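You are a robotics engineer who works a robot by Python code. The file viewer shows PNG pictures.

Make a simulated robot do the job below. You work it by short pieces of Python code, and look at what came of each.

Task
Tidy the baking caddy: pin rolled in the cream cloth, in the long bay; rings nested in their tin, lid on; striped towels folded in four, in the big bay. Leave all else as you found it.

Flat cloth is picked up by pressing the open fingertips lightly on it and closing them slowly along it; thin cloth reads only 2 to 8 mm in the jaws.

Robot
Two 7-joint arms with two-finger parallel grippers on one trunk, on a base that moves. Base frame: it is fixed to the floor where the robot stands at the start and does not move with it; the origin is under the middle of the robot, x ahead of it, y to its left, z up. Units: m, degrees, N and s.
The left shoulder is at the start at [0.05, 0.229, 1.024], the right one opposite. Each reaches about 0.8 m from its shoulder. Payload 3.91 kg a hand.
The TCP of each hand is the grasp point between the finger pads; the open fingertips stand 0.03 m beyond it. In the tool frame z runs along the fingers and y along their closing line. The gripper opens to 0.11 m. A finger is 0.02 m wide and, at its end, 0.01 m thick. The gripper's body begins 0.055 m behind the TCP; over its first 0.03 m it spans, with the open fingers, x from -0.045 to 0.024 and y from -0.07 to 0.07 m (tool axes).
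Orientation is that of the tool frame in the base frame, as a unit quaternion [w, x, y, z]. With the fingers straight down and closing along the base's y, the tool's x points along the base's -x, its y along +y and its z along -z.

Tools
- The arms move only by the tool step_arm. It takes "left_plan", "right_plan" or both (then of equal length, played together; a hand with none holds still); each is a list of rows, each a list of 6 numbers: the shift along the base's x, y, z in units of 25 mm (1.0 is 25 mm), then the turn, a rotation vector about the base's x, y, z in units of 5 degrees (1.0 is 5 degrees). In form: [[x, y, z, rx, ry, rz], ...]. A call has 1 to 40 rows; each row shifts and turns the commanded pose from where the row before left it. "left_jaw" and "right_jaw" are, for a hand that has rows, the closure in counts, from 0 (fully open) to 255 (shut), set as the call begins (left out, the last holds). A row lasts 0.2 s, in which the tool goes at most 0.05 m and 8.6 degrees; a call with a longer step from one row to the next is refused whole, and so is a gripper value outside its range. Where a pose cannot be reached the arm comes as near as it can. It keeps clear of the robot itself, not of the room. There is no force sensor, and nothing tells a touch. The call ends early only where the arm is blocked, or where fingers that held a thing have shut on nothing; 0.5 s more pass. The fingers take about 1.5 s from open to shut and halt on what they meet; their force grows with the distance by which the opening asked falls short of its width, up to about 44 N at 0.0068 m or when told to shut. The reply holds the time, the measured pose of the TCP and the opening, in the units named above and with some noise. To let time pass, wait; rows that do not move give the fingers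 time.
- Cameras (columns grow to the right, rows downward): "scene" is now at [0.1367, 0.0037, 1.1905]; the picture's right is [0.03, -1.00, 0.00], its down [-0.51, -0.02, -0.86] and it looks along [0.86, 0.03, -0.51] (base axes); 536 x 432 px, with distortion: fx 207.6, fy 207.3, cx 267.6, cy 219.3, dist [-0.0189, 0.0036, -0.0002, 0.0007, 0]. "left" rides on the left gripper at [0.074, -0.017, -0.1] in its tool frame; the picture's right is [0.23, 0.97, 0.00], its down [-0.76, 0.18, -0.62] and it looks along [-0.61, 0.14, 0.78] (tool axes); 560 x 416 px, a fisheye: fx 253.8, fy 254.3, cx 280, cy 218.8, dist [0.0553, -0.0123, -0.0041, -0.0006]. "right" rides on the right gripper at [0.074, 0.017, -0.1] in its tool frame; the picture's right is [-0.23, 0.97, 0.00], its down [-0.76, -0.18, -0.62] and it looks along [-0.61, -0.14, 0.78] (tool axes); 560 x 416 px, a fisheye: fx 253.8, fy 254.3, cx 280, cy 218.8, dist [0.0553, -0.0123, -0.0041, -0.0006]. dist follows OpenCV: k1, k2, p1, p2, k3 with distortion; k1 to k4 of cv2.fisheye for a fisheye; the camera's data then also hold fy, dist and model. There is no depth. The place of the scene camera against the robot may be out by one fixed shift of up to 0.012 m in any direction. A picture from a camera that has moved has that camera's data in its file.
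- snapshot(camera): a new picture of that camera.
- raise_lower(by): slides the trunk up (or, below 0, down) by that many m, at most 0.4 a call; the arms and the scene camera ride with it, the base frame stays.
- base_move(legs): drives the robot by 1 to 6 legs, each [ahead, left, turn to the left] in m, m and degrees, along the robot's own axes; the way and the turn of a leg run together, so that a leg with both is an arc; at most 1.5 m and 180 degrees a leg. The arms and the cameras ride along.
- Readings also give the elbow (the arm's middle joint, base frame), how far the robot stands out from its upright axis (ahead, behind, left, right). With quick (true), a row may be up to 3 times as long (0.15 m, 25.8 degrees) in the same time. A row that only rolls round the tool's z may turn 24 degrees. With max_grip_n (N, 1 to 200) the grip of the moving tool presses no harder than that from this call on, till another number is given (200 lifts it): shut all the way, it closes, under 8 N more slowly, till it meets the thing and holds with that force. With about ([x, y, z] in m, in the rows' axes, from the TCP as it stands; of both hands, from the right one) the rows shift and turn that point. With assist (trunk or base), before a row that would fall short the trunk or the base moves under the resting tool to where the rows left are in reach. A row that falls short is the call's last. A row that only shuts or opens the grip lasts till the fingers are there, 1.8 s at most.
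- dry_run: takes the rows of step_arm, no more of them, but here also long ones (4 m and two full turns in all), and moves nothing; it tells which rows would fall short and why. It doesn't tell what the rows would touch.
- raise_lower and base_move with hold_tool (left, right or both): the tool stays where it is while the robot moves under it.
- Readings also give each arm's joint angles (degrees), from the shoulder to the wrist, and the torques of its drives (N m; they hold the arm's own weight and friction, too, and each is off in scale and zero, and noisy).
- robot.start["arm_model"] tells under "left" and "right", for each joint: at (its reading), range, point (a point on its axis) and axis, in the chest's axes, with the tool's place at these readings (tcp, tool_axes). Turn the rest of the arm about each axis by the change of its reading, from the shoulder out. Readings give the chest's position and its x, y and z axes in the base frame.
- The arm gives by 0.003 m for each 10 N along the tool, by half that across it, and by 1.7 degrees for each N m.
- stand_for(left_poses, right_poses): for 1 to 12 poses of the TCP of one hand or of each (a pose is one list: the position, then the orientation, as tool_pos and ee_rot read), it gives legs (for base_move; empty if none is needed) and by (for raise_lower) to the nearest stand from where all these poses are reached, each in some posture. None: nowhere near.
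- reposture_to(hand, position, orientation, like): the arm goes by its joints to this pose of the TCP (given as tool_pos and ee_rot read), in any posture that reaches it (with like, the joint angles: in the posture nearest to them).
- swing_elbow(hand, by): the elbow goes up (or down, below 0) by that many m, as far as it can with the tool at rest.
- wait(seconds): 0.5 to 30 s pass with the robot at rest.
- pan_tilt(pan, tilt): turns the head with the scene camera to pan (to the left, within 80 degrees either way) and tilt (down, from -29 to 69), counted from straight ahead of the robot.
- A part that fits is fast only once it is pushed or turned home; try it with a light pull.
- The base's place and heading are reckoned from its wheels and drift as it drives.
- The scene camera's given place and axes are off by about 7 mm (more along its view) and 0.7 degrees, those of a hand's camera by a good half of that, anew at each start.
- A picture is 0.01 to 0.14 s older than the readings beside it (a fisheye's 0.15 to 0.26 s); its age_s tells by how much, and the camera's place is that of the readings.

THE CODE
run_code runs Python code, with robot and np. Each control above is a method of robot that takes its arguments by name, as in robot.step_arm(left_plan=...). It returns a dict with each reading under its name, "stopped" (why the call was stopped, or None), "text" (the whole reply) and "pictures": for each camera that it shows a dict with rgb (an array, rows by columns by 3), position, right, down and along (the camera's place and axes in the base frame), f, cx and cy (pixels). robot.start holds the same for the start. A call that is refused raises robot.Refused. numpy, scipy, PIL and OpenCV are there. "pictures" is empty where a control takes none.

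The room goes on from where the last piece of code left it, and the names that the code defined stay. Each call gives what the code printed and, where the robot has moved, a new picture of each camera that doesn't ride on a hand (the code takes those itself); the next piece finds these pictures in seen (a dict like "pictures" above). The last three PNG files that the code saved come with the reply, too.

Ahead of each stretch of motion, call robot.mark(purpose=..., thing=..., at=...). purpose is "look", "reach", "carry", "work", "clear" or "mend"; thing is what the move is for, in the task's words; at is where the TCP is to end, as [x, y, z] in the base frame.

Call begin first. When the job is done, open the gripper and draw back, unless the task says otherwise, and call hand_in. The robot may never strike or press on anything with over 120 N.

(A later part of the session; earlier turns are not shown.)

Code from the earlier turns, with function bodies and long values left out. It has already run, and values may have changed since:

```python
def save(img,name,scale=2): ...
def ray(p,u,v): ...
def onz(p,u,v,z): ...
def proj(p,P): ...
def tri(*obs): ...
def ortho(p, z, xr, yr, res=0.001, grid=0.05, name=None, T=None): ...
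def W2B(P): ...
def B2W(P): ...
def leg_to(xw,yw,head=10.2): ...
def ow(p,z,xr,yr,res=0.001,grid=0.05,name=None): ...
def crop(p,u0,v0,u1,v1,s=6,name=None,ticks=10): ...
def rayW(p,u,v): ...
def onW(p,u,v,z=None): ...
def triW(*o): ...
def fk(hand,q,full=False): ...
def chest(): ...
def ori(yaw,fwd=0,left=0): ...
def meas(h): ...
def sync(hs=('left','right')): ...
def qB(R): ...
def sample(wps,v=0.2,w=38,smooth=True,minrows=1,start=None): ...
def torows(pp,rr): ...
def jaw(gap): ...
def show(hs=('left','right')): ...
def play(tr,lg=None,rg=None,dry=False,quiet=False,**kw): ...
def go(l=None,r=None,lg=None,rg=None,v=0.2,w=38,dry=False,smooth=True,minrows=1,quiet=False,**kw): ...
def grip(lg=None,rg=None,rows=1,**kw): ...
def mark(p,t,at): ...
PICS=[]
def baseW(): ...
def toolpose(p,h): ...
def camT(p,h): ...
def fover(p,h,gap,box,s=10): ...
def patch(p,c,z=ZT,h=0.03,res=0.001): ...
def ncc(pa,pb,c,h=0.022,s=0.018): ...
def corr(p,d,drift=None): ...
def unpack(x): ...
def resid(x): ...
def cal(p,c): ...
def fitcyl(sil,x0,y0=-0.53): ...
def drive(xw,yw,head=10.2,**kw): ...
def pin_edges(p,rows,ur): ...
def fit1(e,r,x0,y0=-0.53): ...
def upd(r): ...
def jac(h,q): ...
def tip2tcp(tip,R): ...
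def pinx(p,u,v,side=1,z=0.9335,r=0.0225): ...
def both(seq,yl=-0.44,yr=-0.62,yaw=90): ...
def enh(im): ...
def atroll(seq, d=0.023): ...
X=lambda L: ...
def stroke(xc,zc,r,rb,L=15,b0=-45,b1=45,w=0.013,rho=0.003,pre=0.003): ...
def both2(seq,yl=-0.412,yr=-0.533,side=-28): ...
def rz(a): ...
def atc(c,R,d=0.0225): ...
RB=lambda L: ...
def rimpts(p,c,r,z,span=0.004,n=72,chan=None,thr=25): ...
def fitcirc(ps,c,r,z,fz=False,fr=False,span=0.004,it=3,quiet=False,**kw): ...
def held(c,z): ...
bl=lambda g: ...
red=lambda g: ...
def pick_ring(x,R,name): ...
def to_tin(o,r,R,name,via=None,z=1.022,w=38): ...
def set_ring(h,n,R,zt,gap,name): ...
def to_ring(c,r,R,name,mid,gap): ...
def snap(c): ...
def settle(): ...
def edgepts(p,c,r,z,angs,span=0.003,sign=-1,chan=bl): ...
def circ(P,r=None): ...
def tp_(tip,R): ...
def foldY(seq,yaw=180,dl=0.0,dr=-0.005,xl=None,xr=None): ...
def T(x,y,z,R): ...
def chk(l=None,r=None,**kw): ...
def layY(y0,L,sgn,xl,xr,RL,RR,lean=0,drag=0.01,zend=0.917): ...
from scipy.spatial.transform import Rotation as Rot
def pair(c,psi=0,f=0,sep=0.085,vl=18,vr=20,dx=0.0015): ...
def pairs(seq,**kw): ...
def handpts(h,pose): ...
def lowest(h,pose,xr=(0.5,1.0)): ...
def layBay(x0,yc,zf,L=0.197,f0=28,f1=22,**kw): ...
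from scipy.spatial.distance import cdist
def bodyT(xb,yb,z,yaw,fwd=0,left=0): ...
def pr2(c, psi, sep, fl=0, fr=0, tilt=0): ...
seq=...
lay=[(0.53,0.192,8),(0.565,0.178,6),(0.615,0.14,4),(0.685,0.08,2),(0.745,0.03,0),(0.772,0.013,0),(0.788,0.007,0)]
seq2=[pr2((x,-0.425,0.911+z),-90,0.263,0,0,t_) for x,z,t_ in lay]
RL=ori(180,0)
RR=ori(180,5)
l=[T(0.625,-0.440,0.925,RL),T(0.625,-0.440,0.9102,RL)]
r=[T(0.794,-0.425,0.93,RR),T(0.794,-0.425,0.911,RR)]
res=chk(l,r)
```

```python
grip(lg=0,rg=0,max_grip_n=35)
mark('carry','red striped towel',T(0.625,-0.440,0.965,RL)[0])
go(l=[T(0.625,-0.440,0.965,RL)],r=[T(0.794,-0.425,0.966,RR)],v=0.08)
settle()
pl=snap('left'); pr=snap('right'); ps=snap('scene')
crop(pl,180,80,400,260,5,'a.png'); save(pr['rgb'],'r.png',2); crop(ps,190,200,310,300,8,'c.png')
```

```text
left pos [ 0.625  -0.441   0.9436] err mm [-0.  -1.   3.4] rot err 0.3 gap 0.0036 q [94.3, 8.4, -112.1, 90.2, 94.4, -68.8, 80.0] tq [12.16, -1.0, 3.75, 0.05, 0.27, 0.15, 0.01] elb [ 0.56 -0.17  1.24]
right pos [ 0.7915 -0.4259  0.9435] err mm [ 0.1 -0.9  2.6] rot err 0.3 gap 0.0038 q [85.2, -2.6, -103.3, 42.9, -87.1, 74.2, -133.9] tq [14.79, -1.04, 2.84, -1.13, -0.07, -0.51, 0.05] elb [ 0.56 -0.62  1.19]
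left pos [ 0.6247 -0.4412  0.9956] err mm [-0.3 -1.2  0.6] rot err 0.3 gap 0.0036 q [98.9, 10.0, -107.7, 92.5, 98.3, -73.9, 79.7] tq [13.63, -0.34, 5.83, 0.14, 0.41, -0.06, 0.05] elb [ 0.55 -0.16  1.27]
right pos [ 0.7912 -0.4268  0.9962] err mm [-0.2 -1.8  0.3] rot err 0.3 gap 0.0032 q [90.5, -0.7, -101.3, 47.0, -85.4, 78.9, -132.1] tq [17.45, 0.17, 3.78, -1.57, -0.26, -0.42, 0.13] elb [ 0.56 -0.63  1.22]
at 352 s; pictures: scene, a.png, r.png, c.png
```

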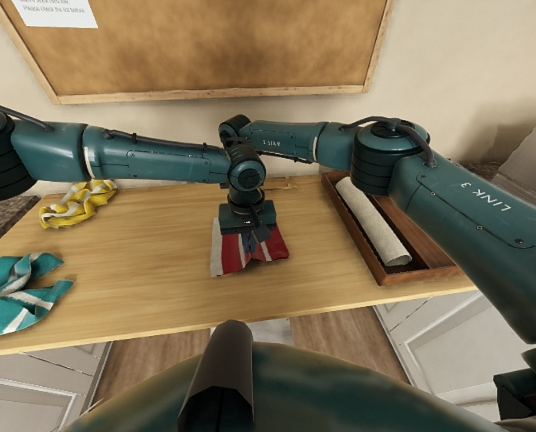

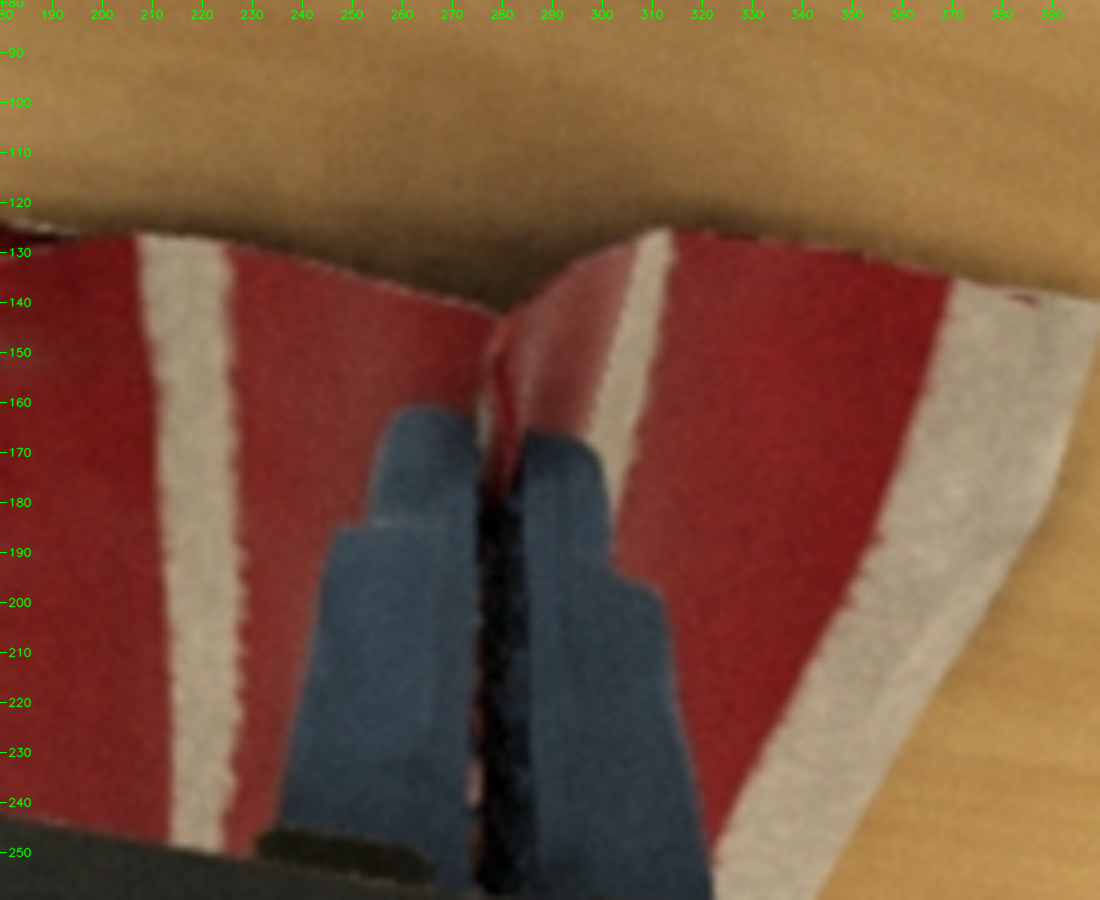

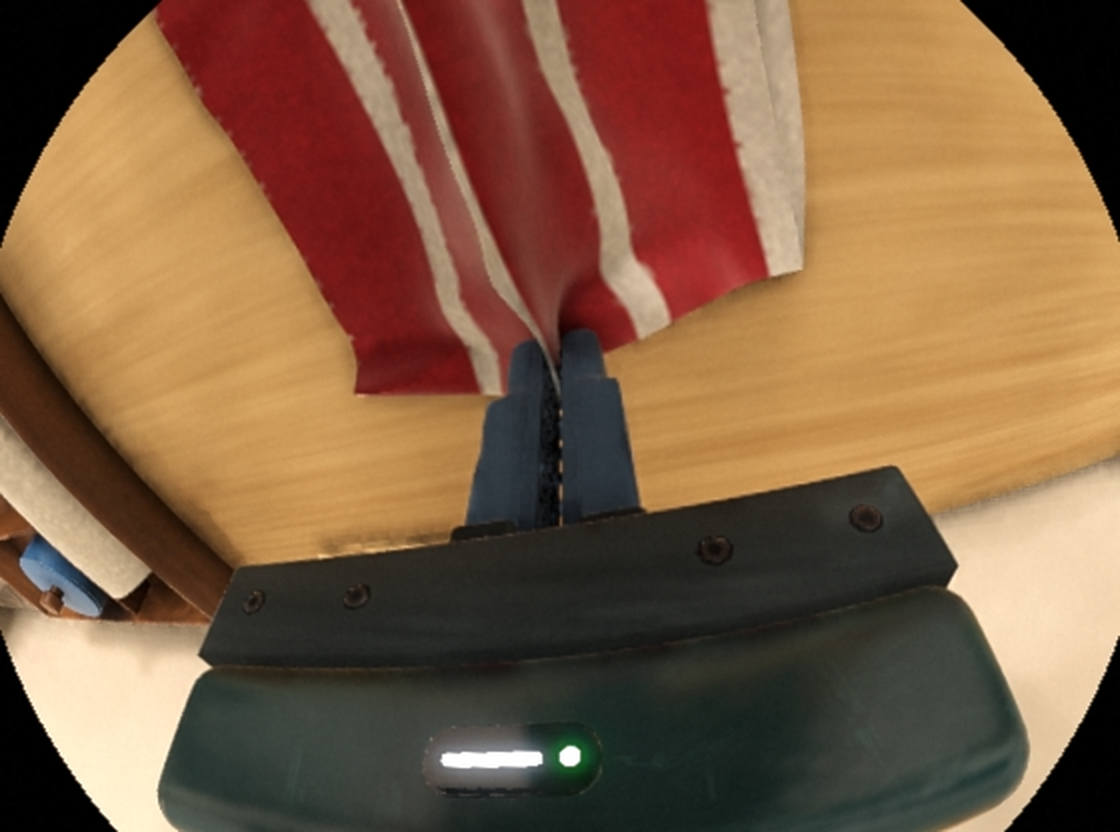

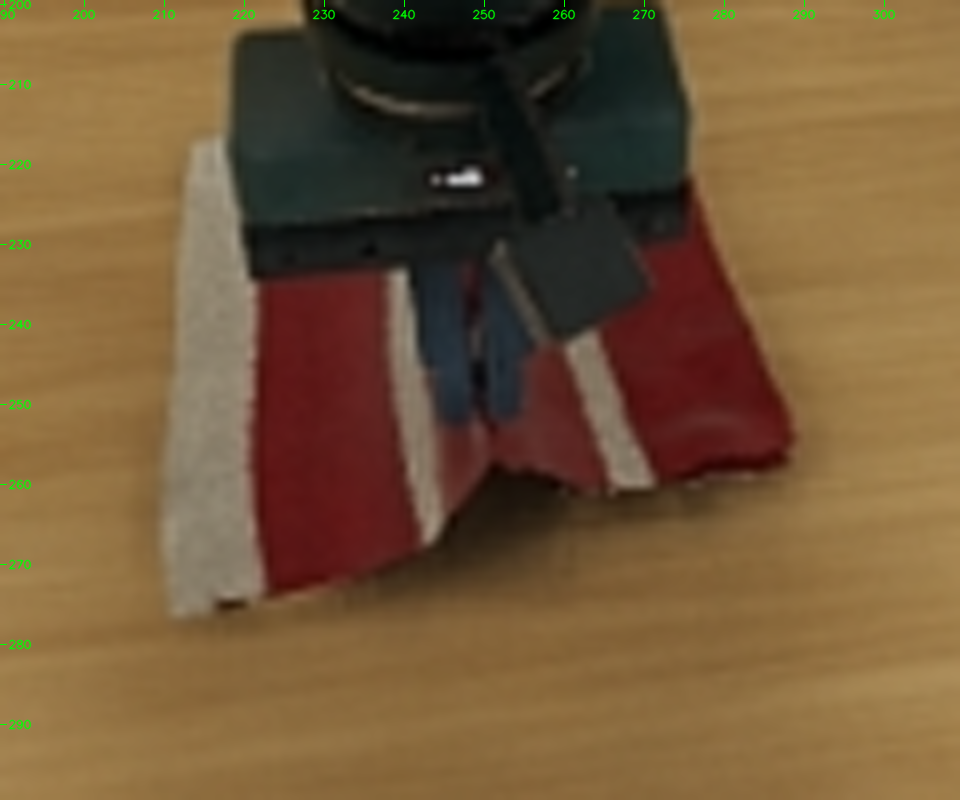

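```python
a1=pr2((0.71,-0.45,1.05),5,0.1697,0,5); a2=pr2((0.70,-0.585,1.125),8,0.1697,0,5)
l=[a1[0],a2[0]]; r=[a1[1],a2[1]]
res=chk(l,r); print(res)
if res=='OK':
    mark('carry','red striped towel',np.array([0.597,-1.0,1.155]))
    go(l=l,r=r,v=0.16,quiet=True)
    drive(0.215,-0.757,head=2.2)
    show(); settle()
    pl=snap('left'); pr=snap('right'); ps=snap('scene')
    save(pl['rgb'],'l.png',2); save(pr['rgb'],'r.png',2); crop(ps,180,130,400,320,4,'c.png')
```

```text
9 rows; every row is in reach
OK
base (array([ 0.2192, -0.755 ]), 2.2) None [0.3478, -0.7046, 1.2249]
left pos [ 0.6056 -0.9846  1.1553] err mm [0. 0. 0.] rot err 0.0 gap 0.0036 q [111.3, -18.9, -94.8, 55.8, 113.3, -92.1, 82.2] tq [13.65, 3.5, 4.43, -1.4, 0.18, -0.1, 0.05] elb [ 0.55 -0.69  1.33]
right pos [ 0.7733 -0.9849  1.1546] err mm [0. 0. 0.] rot err 0.0 gap 0.0032 q [105.6, 23.7, -94.9, 65.2, -80.1, 93.0, -146.7] tq [16.36, -0.95, 5.08, -1.41, -0.1, -0.31, 0.01] elb [ 0.5  -1.13  1.3 ]
at 359 s; pictures: scene, l.png, r.png, c.png
```

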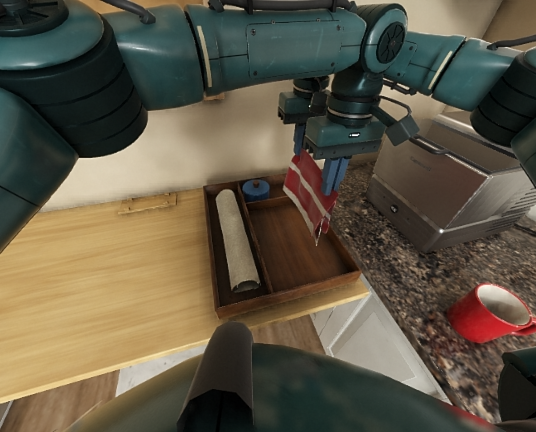

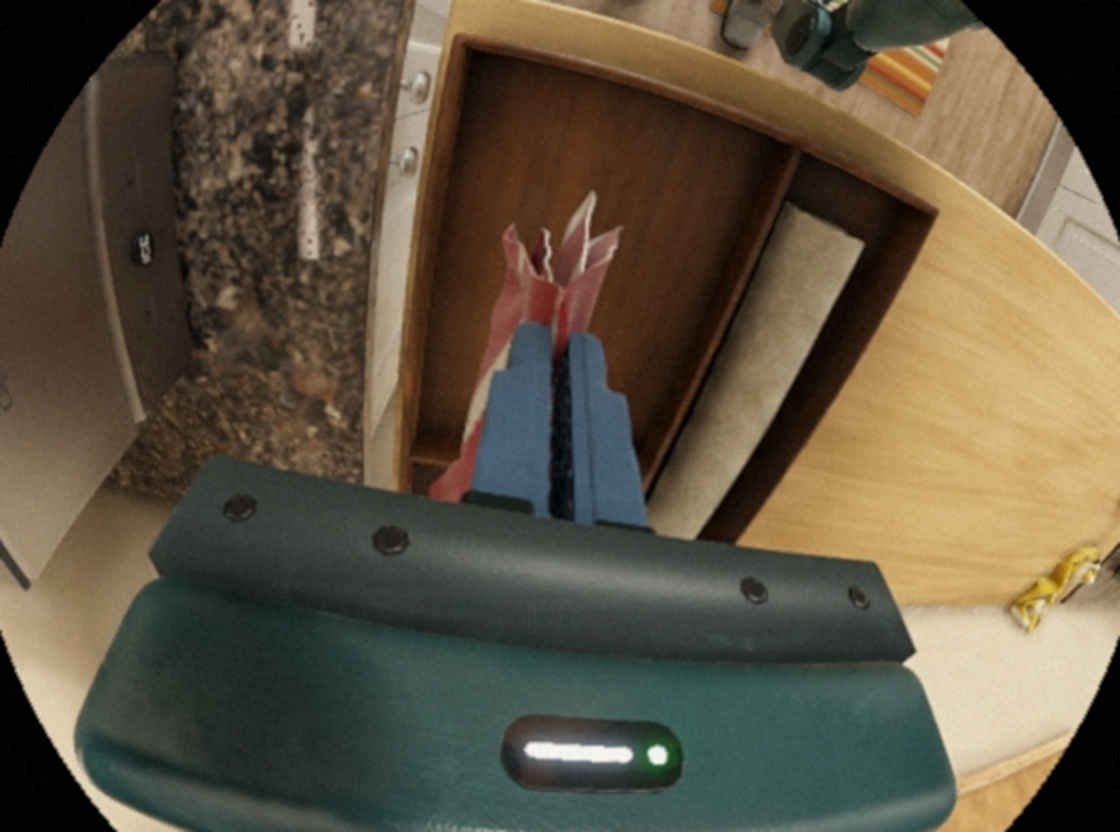

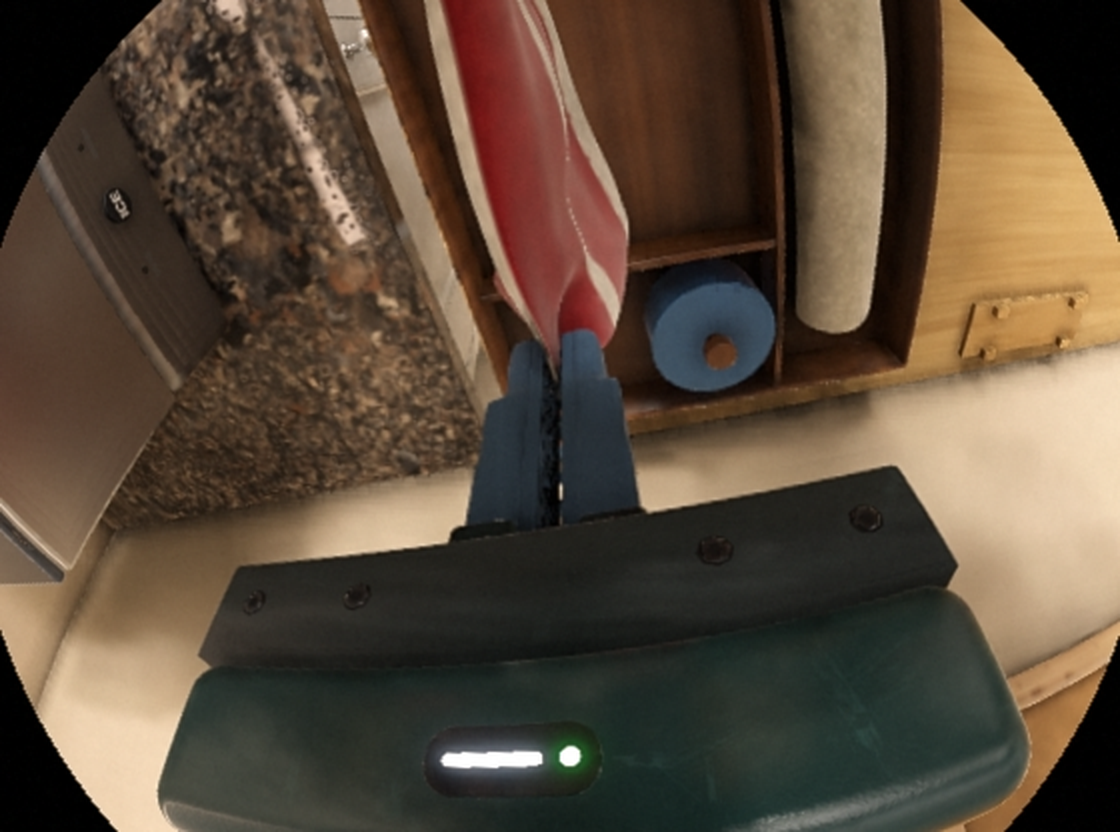

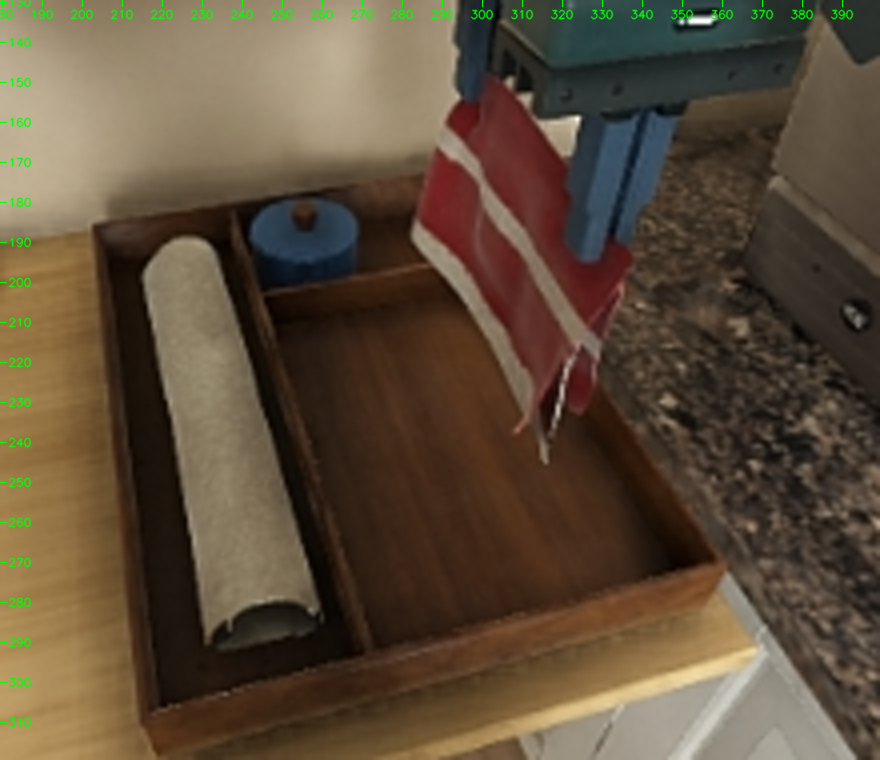

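```python
ow(pr,0.947,(0.5,1.0),(-1.15,-0.70),res=0.0006,grid=0.05,name='a.png')
ow(pl,0.947,(0.45,0.95),(-1.15,-0.70),res=0.0006,grid=0.05,name='b.png')
print(triW((pl,296,96),(ps,316,245)),triW((pl,311,113),(ps,308,238)),triW((pl,256,112),(ps,324,232)))
print(triW((pr,314,120),(ps,283,189)))
```

```text
(array([ 0.5811, -0.9684,  0.9986]), [0.0033, 0.0033]) (array([ 0.5911, -0.9517,  1.0154]), [0.0041, 0.0041]) (array([ 0.6073, -1.0024,  1.0017]), [0.0052, 0.0052])
(array([ 0.7851, -0.9541,  1.0135]), [0.004, 0.004])
at 359 s; pictures: a.png, b.png
```

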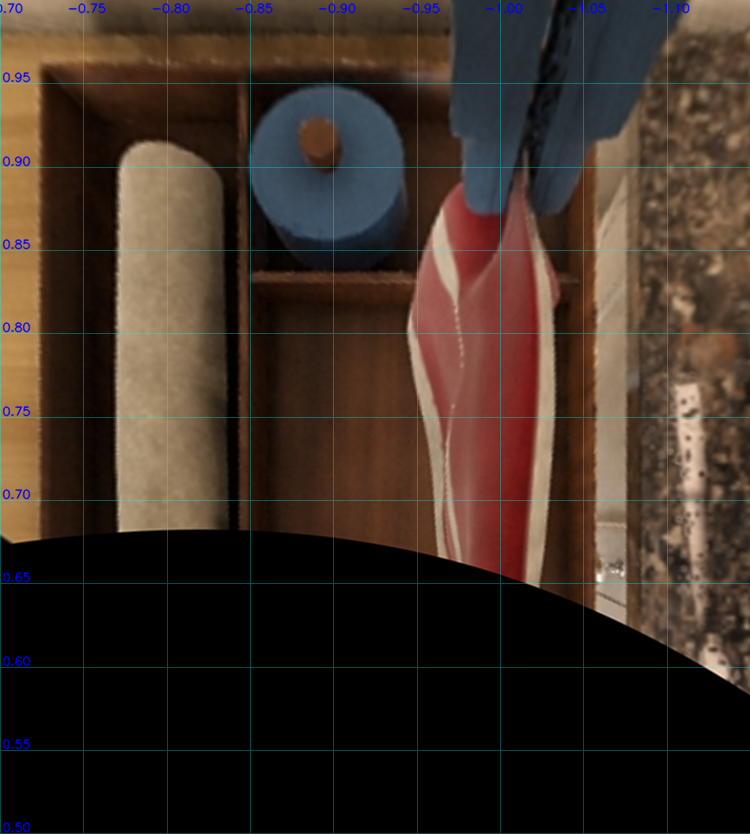

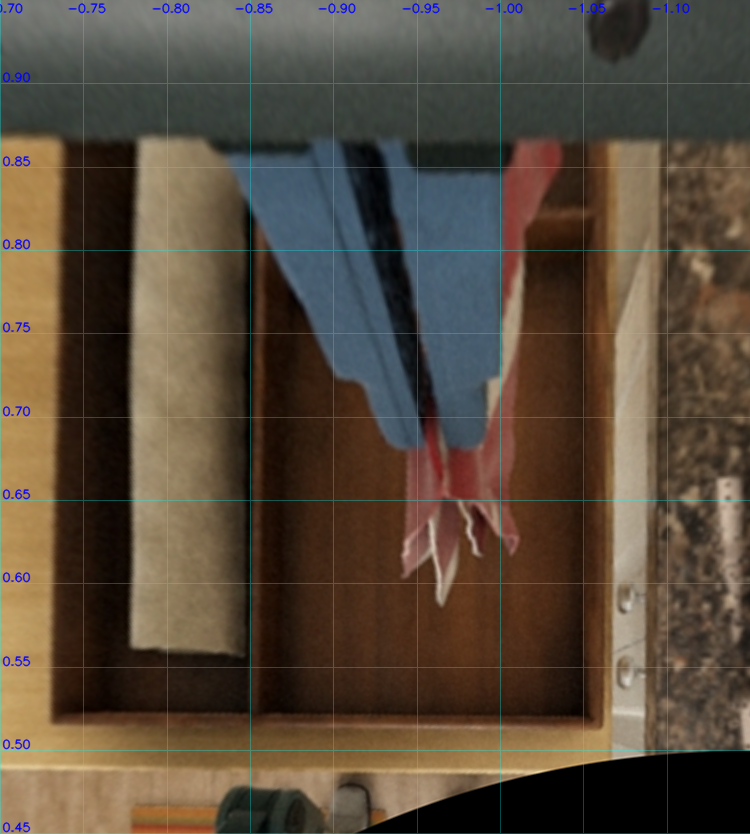

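```python
def prb(xc,y,z,sep,lean,fr=5,fl=0):
    return T(xc-sep/2,y,z,ori(180,fl,-lean)),T(xc+sep/2,y,z,ori(180,fr,-lean))
path=[(-1.07,1.115,15),(-1.108,1.08,22),(-1.105,1.042,24),(-1.06,1.025,22),(-1.02,0.995,17),(-0.98,0.965,11),(-0.94,0.940,5),(-0.912,0.928,2)]
P=[prb(0.681,y,z,0.170,a_) for y,z,a_ in path]
l=[p_[0] for p_ in P]; r=[p_[1] for p_ in P]
print(lowest('left',l[-1]),lowest('left',l[-2]))
res=chk(l,r); print(res)
if res=='OK':
    mark('carry','red striped towel',l[-1][0])
    go(l=l,r=r,v=0.10)
    settle()
    pl=snap('left'); pr=snap('right'); ps=snap('scene')
    save(pl['rgb'],'l.png',2); save(pr['rgb'],'r.png',2); crop(ps,190,160,380,320,5,'c.png')
```

```text
[ 0.641 -0.839  1.011] [ 0.641 -0.863  1.019]
12 rows; left hand would fall short: row 4 (row 4: joint 2 at its end (1 is at the shoulder); short by 0.035 m and 5.0 degrees; another posture of the arm reaches the last pose; with assist the robot looks for a place from which the rows are in reach)
left hand would fall short: row 4 (row 4: joint 2 at its end (1 is at the shoulder); short by 0.035 m and 5.0 degrees; another posture of the arm reaches the last pose; with assist the robot looks for a place from which the rows are in reach)
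at 359 s; pictures: scene
```

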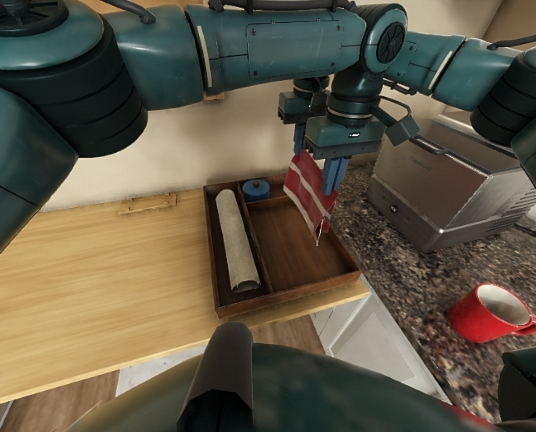

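```python
path=[(-1.05,1.115,18),(-1.095,1.085,30),(-1.098,1.045,32),(-1.06,1.025,27),(-1.02,0.995,20),(-0.98,0.965,12),(-0.94,0.940,5),(-0.912,0.928,2)]
P=[prb(0.681,y,z,0.170,a_) for y,z,a_ in path]
l=[p_[0] for p_ in P]; r=[p_[1] for p_ in P]
print([lowest('left',a_) for a_ in l])
res=chk(l,r); print(res)
if res=='OK':
    mark('carry','red striped towel',l[-1][0])
    go(l=l,r=r,v=0.10)
    settle()
    pl=snap('left'); pr=snap('right'); ps=snap('scene')
    save(pl['rgb'],'l.png',2); save(pr['rgb'],'r.png',2); crop(ps,190,160,380,320,5,'c.png')
```

```text
[array([ 0.641, -0.957,  1.174]), array([ 0.641, -0.992,  1.124]), array([ 0.641, -0.994,  1.08 ]), array([ 0.641, -0.959,  1.069]), array([ 0.641, -0.925,  1.051]), array([ 0.641, -0.894,  1.034]), array([ 0.641, -0.863,  1.019]), array([ 0.641, -0.839,  1.011])]
13 rows; every row is in reach
OK
left pos [ 0.5966 -0.9108  0.9591] err mm [0.6 0.2 1.1] rot err 0.3 gap 0.0036 q [97.2, -5.0, -112.1, 83.8, 100.4, -66.4, 93.3] tq [12.21, 0.23, 4.17, -0.34, 0.19, -0.37, 0.02] elb [ 0.59 -0.62  1.26]
right pos [ 0.7627 -0.9112  0.9587] err mm [-0.7 -0.2  0.8] rot err 0.3 gap 0.0032 q [87.5, 16.3, -100.9, 69.6, -93.5, 76.2, -133.4] tq [15.58, -0.39, 4.62, -0.07, 0.06, -0.21, 0.05] elb [ 0.52 -1.1   1.21]
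at 365 s; pictures: scene, l.png, r.png, c.png
```

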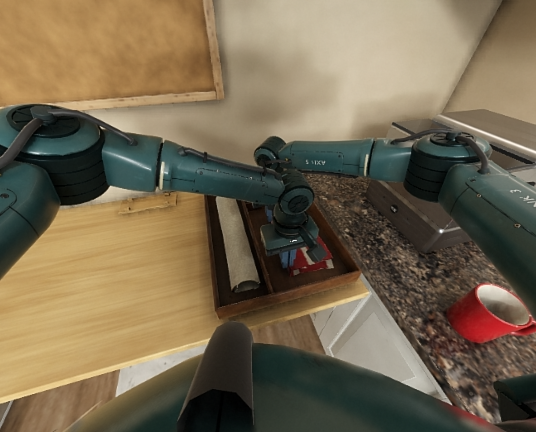

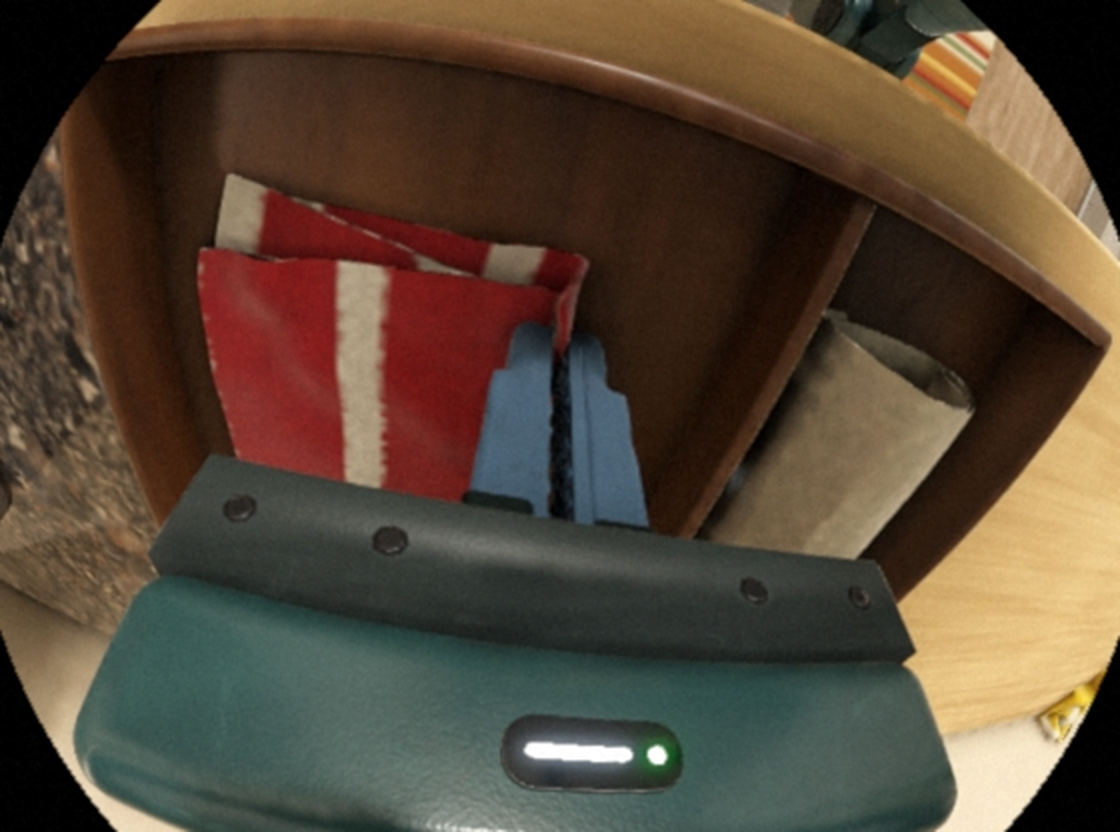

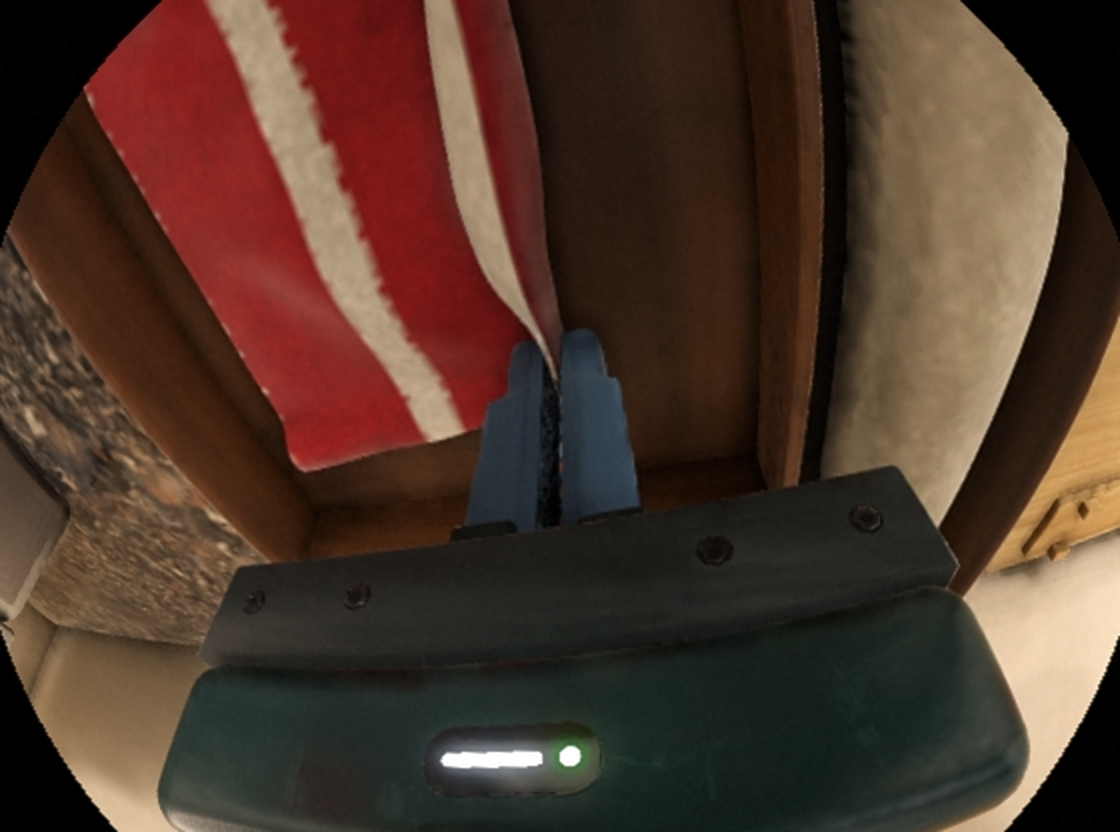

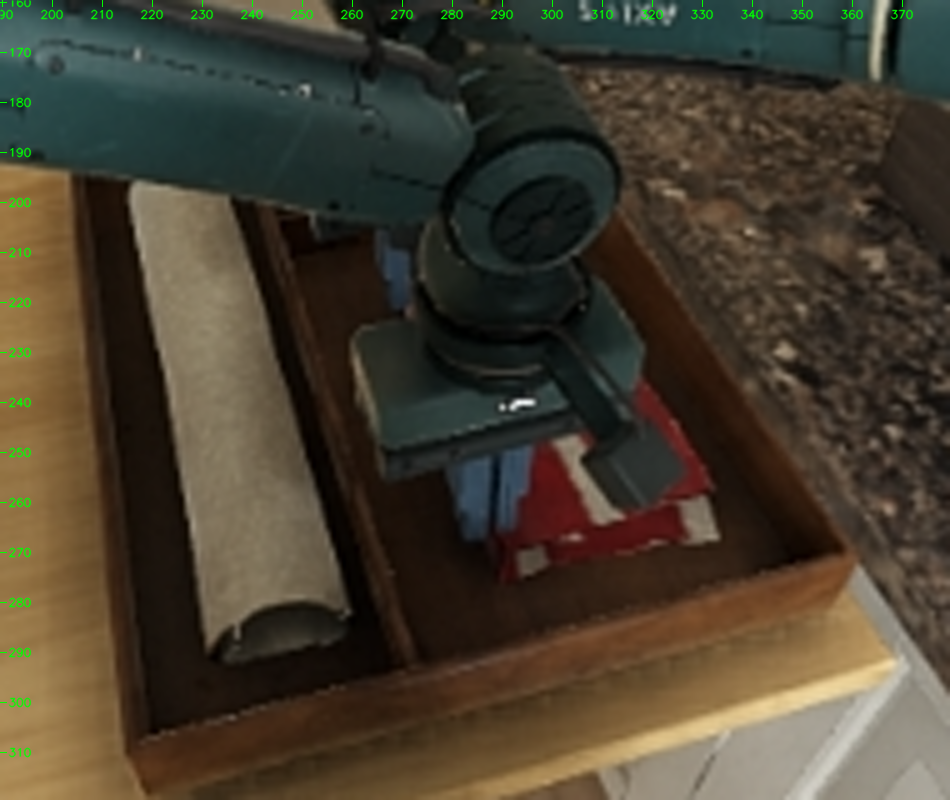

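```python
mark('clear','red striped towel',np.array([0.60,-0.85,1.10]))
grip(lg=0.016,rg=0.016)
a1=prb(0.681,-0.889,0.929,0.170,0)
go(l=[a1[0]],r=[a1[1]],v=0.06,quiet=True)
l=[T(0.596,-0.889,0.98,ori(180)),T(0.60,-0.90,1.07,ori(180,3))]; r=[T(0.766,-0.889,0.98,ori(180,5)),T(0.785,-0.93,1.07,ori(180,8))]
go(l=l,r=r,lg=0.04,rg=0.04,v=0.16)
settle()
pl=snap('left'); pr=snap('right'); ps=snap('scene')
ow(pr,0.918,(0.50,0.88),(-1.08,-0.82),res=0.0004,grid=0.05,name='a.png'); ow(pl,0.918,(0.50,0.88),(-1.08,-0.82),res=0.0004,grid=0.05,name='b.png'); crop(ps,230,180,370,300,7,'c.png')
```

```text
left pos [ 0.5963 -0.9108  0.9581] err mm [0.3 0.2 0.1] rot err 0.3 gap 0.0156 q [97.1, -5.1, -112.2, 83.9, 100.2, -66.3, 93.5] tq [13.9, 0.91, 5.4, -0.46, 0.08, -0.02, 0.02] elb [ 0.59 -0.62  1.26]
right pos [ 0.7626 -0.9111  0.9578] err mm [-0.8 -0.2 -0.1] rot err 0.3 gap 0.0164 q [87.4, 16.3, -101.0, 69.6, -93.6, 76.1, -133.3] tq [16.04, -0.35, 4.63, -0.52, -0.02, -0.1, 0.02] elb [ 0.52 -1.1   1.21]
left pos [ 0.598  -0.9004  1.1   ] err mm [-0.4 -0.4  0. ] rot err 0.3 gap 0.0404 q [111.3, -1.2, -101.2, 87.3, 109.1, -80.0, 93.1] tq [13.87, 1.78, 5.46, -2.19, -0.01, -0.07, 0.06] elb [ 0.58 -0.6   1.33]
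right pos [ 0.7803 -0.9304  1.1001] err mm [-0.5 -0.4  0.4] rot err 0.2 gap 0.0402 q [100.0, 19.3, -95.0, 68.9, -86.0, 85.7, -138.6] tq [16.85, -0.02, 5.07, -1.38, -0.06, -0.19, 0.02] elb [ 0.52 -1.11  1.27]
at 373 s; pictures: scene, a.png, b.png, c.png
```

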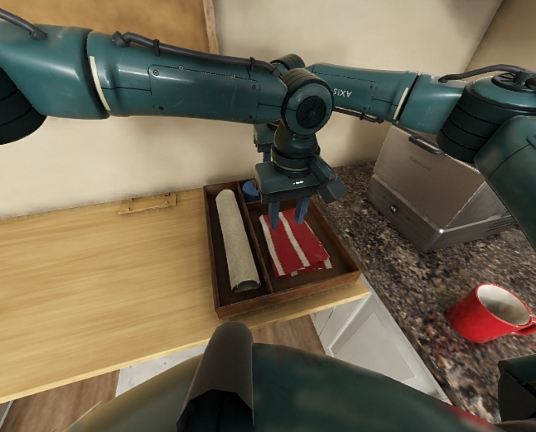

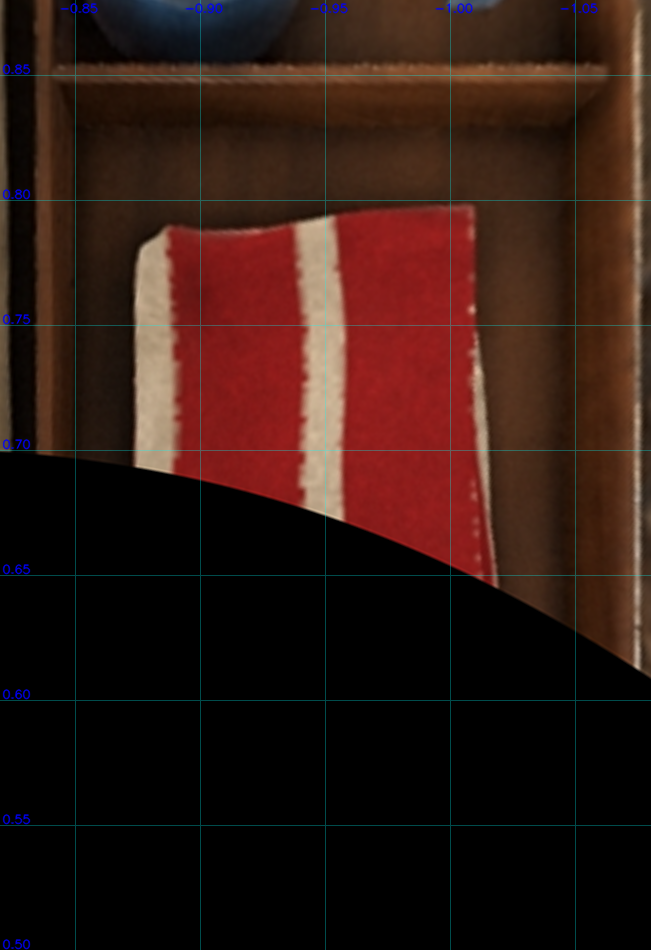

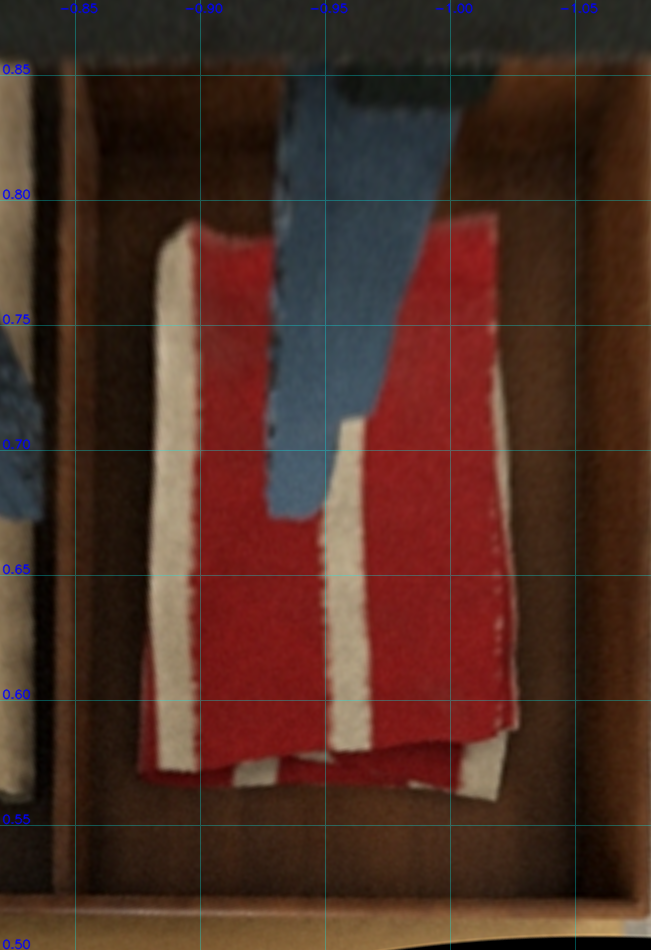

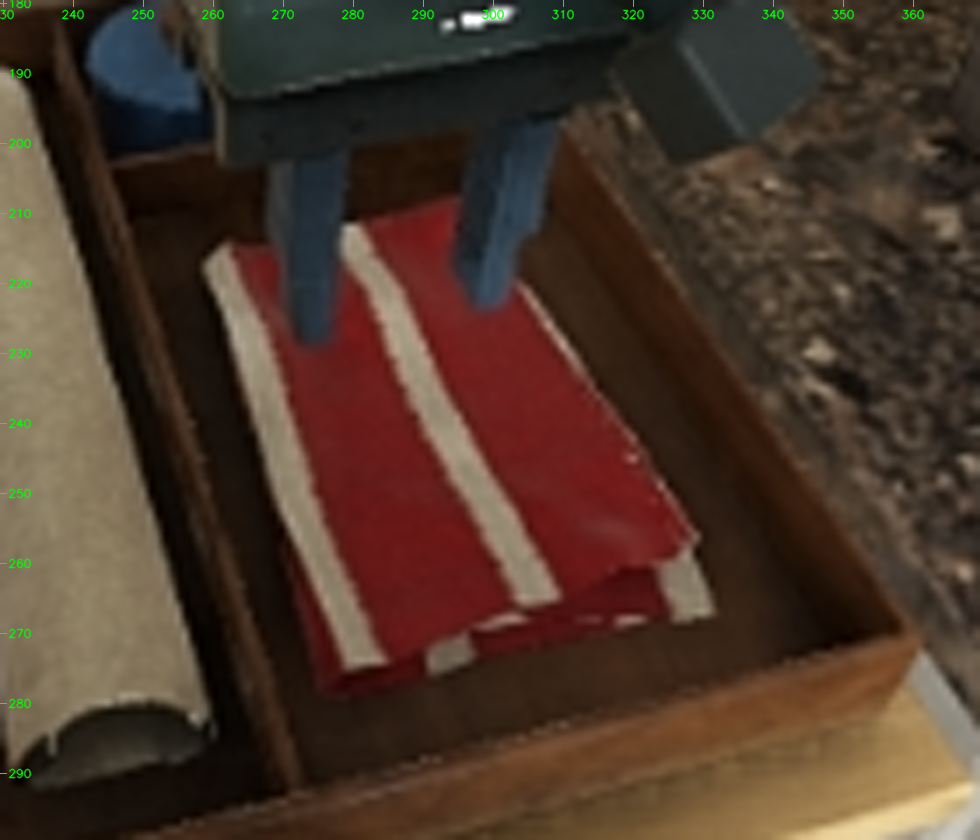

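```python
print(type(PICS),len(PICS))
it=list(PICS) if not isinstance(PICS,dict) else list(PICS.items())
print(type(it[0]), it[0].keys() if isinstance(it[0],dict) else [type(x) for x in it[0]])
for i in range(max(0,len(it)-95),len(it)):
    p_=it[i] if isinstance(it[i],dict) else [x for x in it[i] if isinstance(x,dict)][0]
    P_=B2W(np.array(p_['position'])) if callable(B2W) else B2W.apply(p_['position'])
    print(i,p_['rgb'].shape[1],P_.round(2),end=' | ')
```

```text
<class 'list'> 210
<class 'dict'> dict_keys(['position', 'right', 'down', 'along', 'f', 'cx', 'cy', 'fy', 'dist', 'model', 'age_s', 'rgb', 'cam', 'state'])
115 536 [ 0.39 -0.61  1.36] | 116 560 [0.49 0.22 1.22] | 117 560 [ 0.65 -0.33  1.2 ] | 118 536 [ 0.38 -0.09  1.36] | 119 560 [ 0.55 -0.08  1.04] | 120 560 [ 0.77 -0.05  1.04] | 121 560 [ 0.55 -0.09  1.04] | 122 560 [ 0.77 -0.06  1.04] | 123 560 [ 0.55 -0.16  1.13] | 124 560 [ 0.77 -0.13  1.13] | 125 536 [ 0.38 -0.09  1.36] | 126 560 [ 0.52 -0.07  1.11] | 127 560 [ 0.78 -0.05  1.09] | 128 536 [ 0.38 -0.09  1.36] | 129 536 [ 0.38 -0.09  1.36] | 130 560 [ 0.52 -0.07  1.11] | 131 560 [ 0.78 -0.05  1.09] | 132 560 [ 0.46 -0.17  1.05] | 133 560 [ 0.84 -0.15  1.04] | 134 560 [ 0.46 -0.22  1.2 ] | 135 560 [ 0.84 -0.19  1.18] | 136 536 [ 0.38 -0.09  1.36] | 137 560 [ 0.46 -0.04  1.05] | 138 560 [ 0.83 -0.05  1.02] | 139 536 [ 0.38 -0.09  1.36] | 140 560 [0.71 0.04 1.09] | 141 560 [ 0.75 -0.17  1.12] | 142 536 [ 0.38 -0.09  1.36] | 143 560 [0.72 0.03 1.02] | 144 560 [ 0.75 -0.13  1.06] | 145 560 [0.72 0.03 1.02] | 146 560 [ 0.75 -0.13  1.06] | 147 560 [0.74 0.06 1.27] | 148 560 [ 0.81 -0.1   1.33] | 149 536 [ 0.38 -0.09  1.36] | 150 560 [ 0.7  -0.8   1.27] | 151 560 [ 0.71 -0.97  1.33] | 152 536 [ 0.31 -0.81  1.36] | 153 560 [ 0.54 -0.8   1.03] | 154 560 [ 0.56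 -0.96  1.08] | 155 536 [ 0.31 -0.81  1.36] | 156 560 [ 0.62 -0.73  1.19] | 157 560 [ 0.66 -0.99  1.21] | 158 536 [ 0.31 -0.81  1.36] | 159 560 [ 0.59 -0.93  1.04] | 160 560 [ 0.79 -0.9   1.06] | 161 560 [ 0.58 -0.93  1.03] | 162 560 [ 0.78 -0.93  1.05] | 163 560 [ 0.58 -0.7   1.16] | 164 560 [ 0.75 -0.92  1.07] | 165 560 [ 0.58 -0.7   1.16] | 166 560 [ 0.72 -0.93  1.1 ] | 167 536 [ 0.31 -0.81  1.36] | 168 560 [ 0.68 -0.9   1.06] | 169 560 [ 0.49 -0.97  1.18] | 170 536 [ 0.31 -0.81  1.36] | 171 560 [ 0.7  -0.91  1.03] | 172 560 [ 0.5  -0.68  1.39] | 173 560 [ 0.43 -0.98  1.39] | 174 536 [ 0.31 -0.81  1.36] | 175 536 [ 0.32 -0.44  1.36] | 176 560 [ 0.48 -0.27  1.39] | 177 560 [ 0.48 -0.58  1.39] | 178 560 [ 0.73 -0.27  1.05] | 179 560 [ 0.73 -0.61  1.04] | 180 536 [ 0.32 -0.44  1.36] | 181 560 [ 0.78 -0.27  1.02] | 182 560 [ 0.78 -0.6   1.02] | 183 536 [ 0.32 -0.44  1.36] | 184 560 [ 0.56 -0.44  1.06] | 185 560 [ 0.76 -0.4   1.02] | 186 536 [ 0.32 -0.44  1.36] | 187 560 [ 0.51 -0.44  1.26] | 188 560 [ 0.73 -0.41  1.23] | 189 536 [ 0.32 -0.44  1.36] | 190 560 [ 0.77 -0.22  1.05] | 191 560 [ 0.8  -0.48  1.05] | 192 536 [ 0.32 -0.44  1.36] | 193 560 [ 0.54 -0.44  1.08] | 194 560 [ 0.7  -0.41  1.07] | 195 536 [ 0.32 -0.44  1.36] | 196 560 [ 0.55 -0.46  1.04] | 197 560 [ 0.71 -0.41  1.04] | 198 560 [ 0.55 -0.46  1.1 ] | 199 560 [ 0.71 -0.41  1.09] | 200 536 [ 0.32 -0.44  1.36] | 201 560 [ 0.53 -1.    1.26] | 202 560 [ 0.69 -0.97  1.25] | 203 536 [ 0.34 -0.78  1.36] | 204 560 [ 0.52 -0.92  1.06] | 205 560 [ 0.68 -0.89  1.05] | 206 536 [ 0.34 -0.78  1.36] | 207 560 [ 0.52 -0.92  1.2 ] | 208 560 [ 0.69 -0.91  1.19] | 209 536 [ 0.34 -0.78  1.36] |
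at 373 s; pictures: none, as the robot has not moved
```

```python
def cropW(p,c,rad,s,name):
    P=np.array(c,float); Pb=W2B(P) if callable(W2B) else W2B.apply(P)
    u,v=proj(p,Pb)[:2]
    H,Wd=p['rgb'].shape[:2]
    u0=int(max(0,u-rad));v0=int(max(0,v-rad));u1=int(min(Wd,u+rad));v1=int(min(H,v+rad))
    crop(p,u0,v0,u1,v1,s,name); return u0,v0,u1,v1
print(cropW(PICS[134],(0.63,0.10,0.93),75,7,'a.png'))
print(cropW(PICS[136],(0.63,0.10,0.93),62,8,'b.png'))
print(cropW(PICS[148],(0.63,0.10,0.93),70,7,'c.png'))
```

```text
(372, 155, 522, 305)
(121, 212, 245, 336)
(14, 0, 154, 104)
at 373 s; pictures: a.png, b.png, c.png
```

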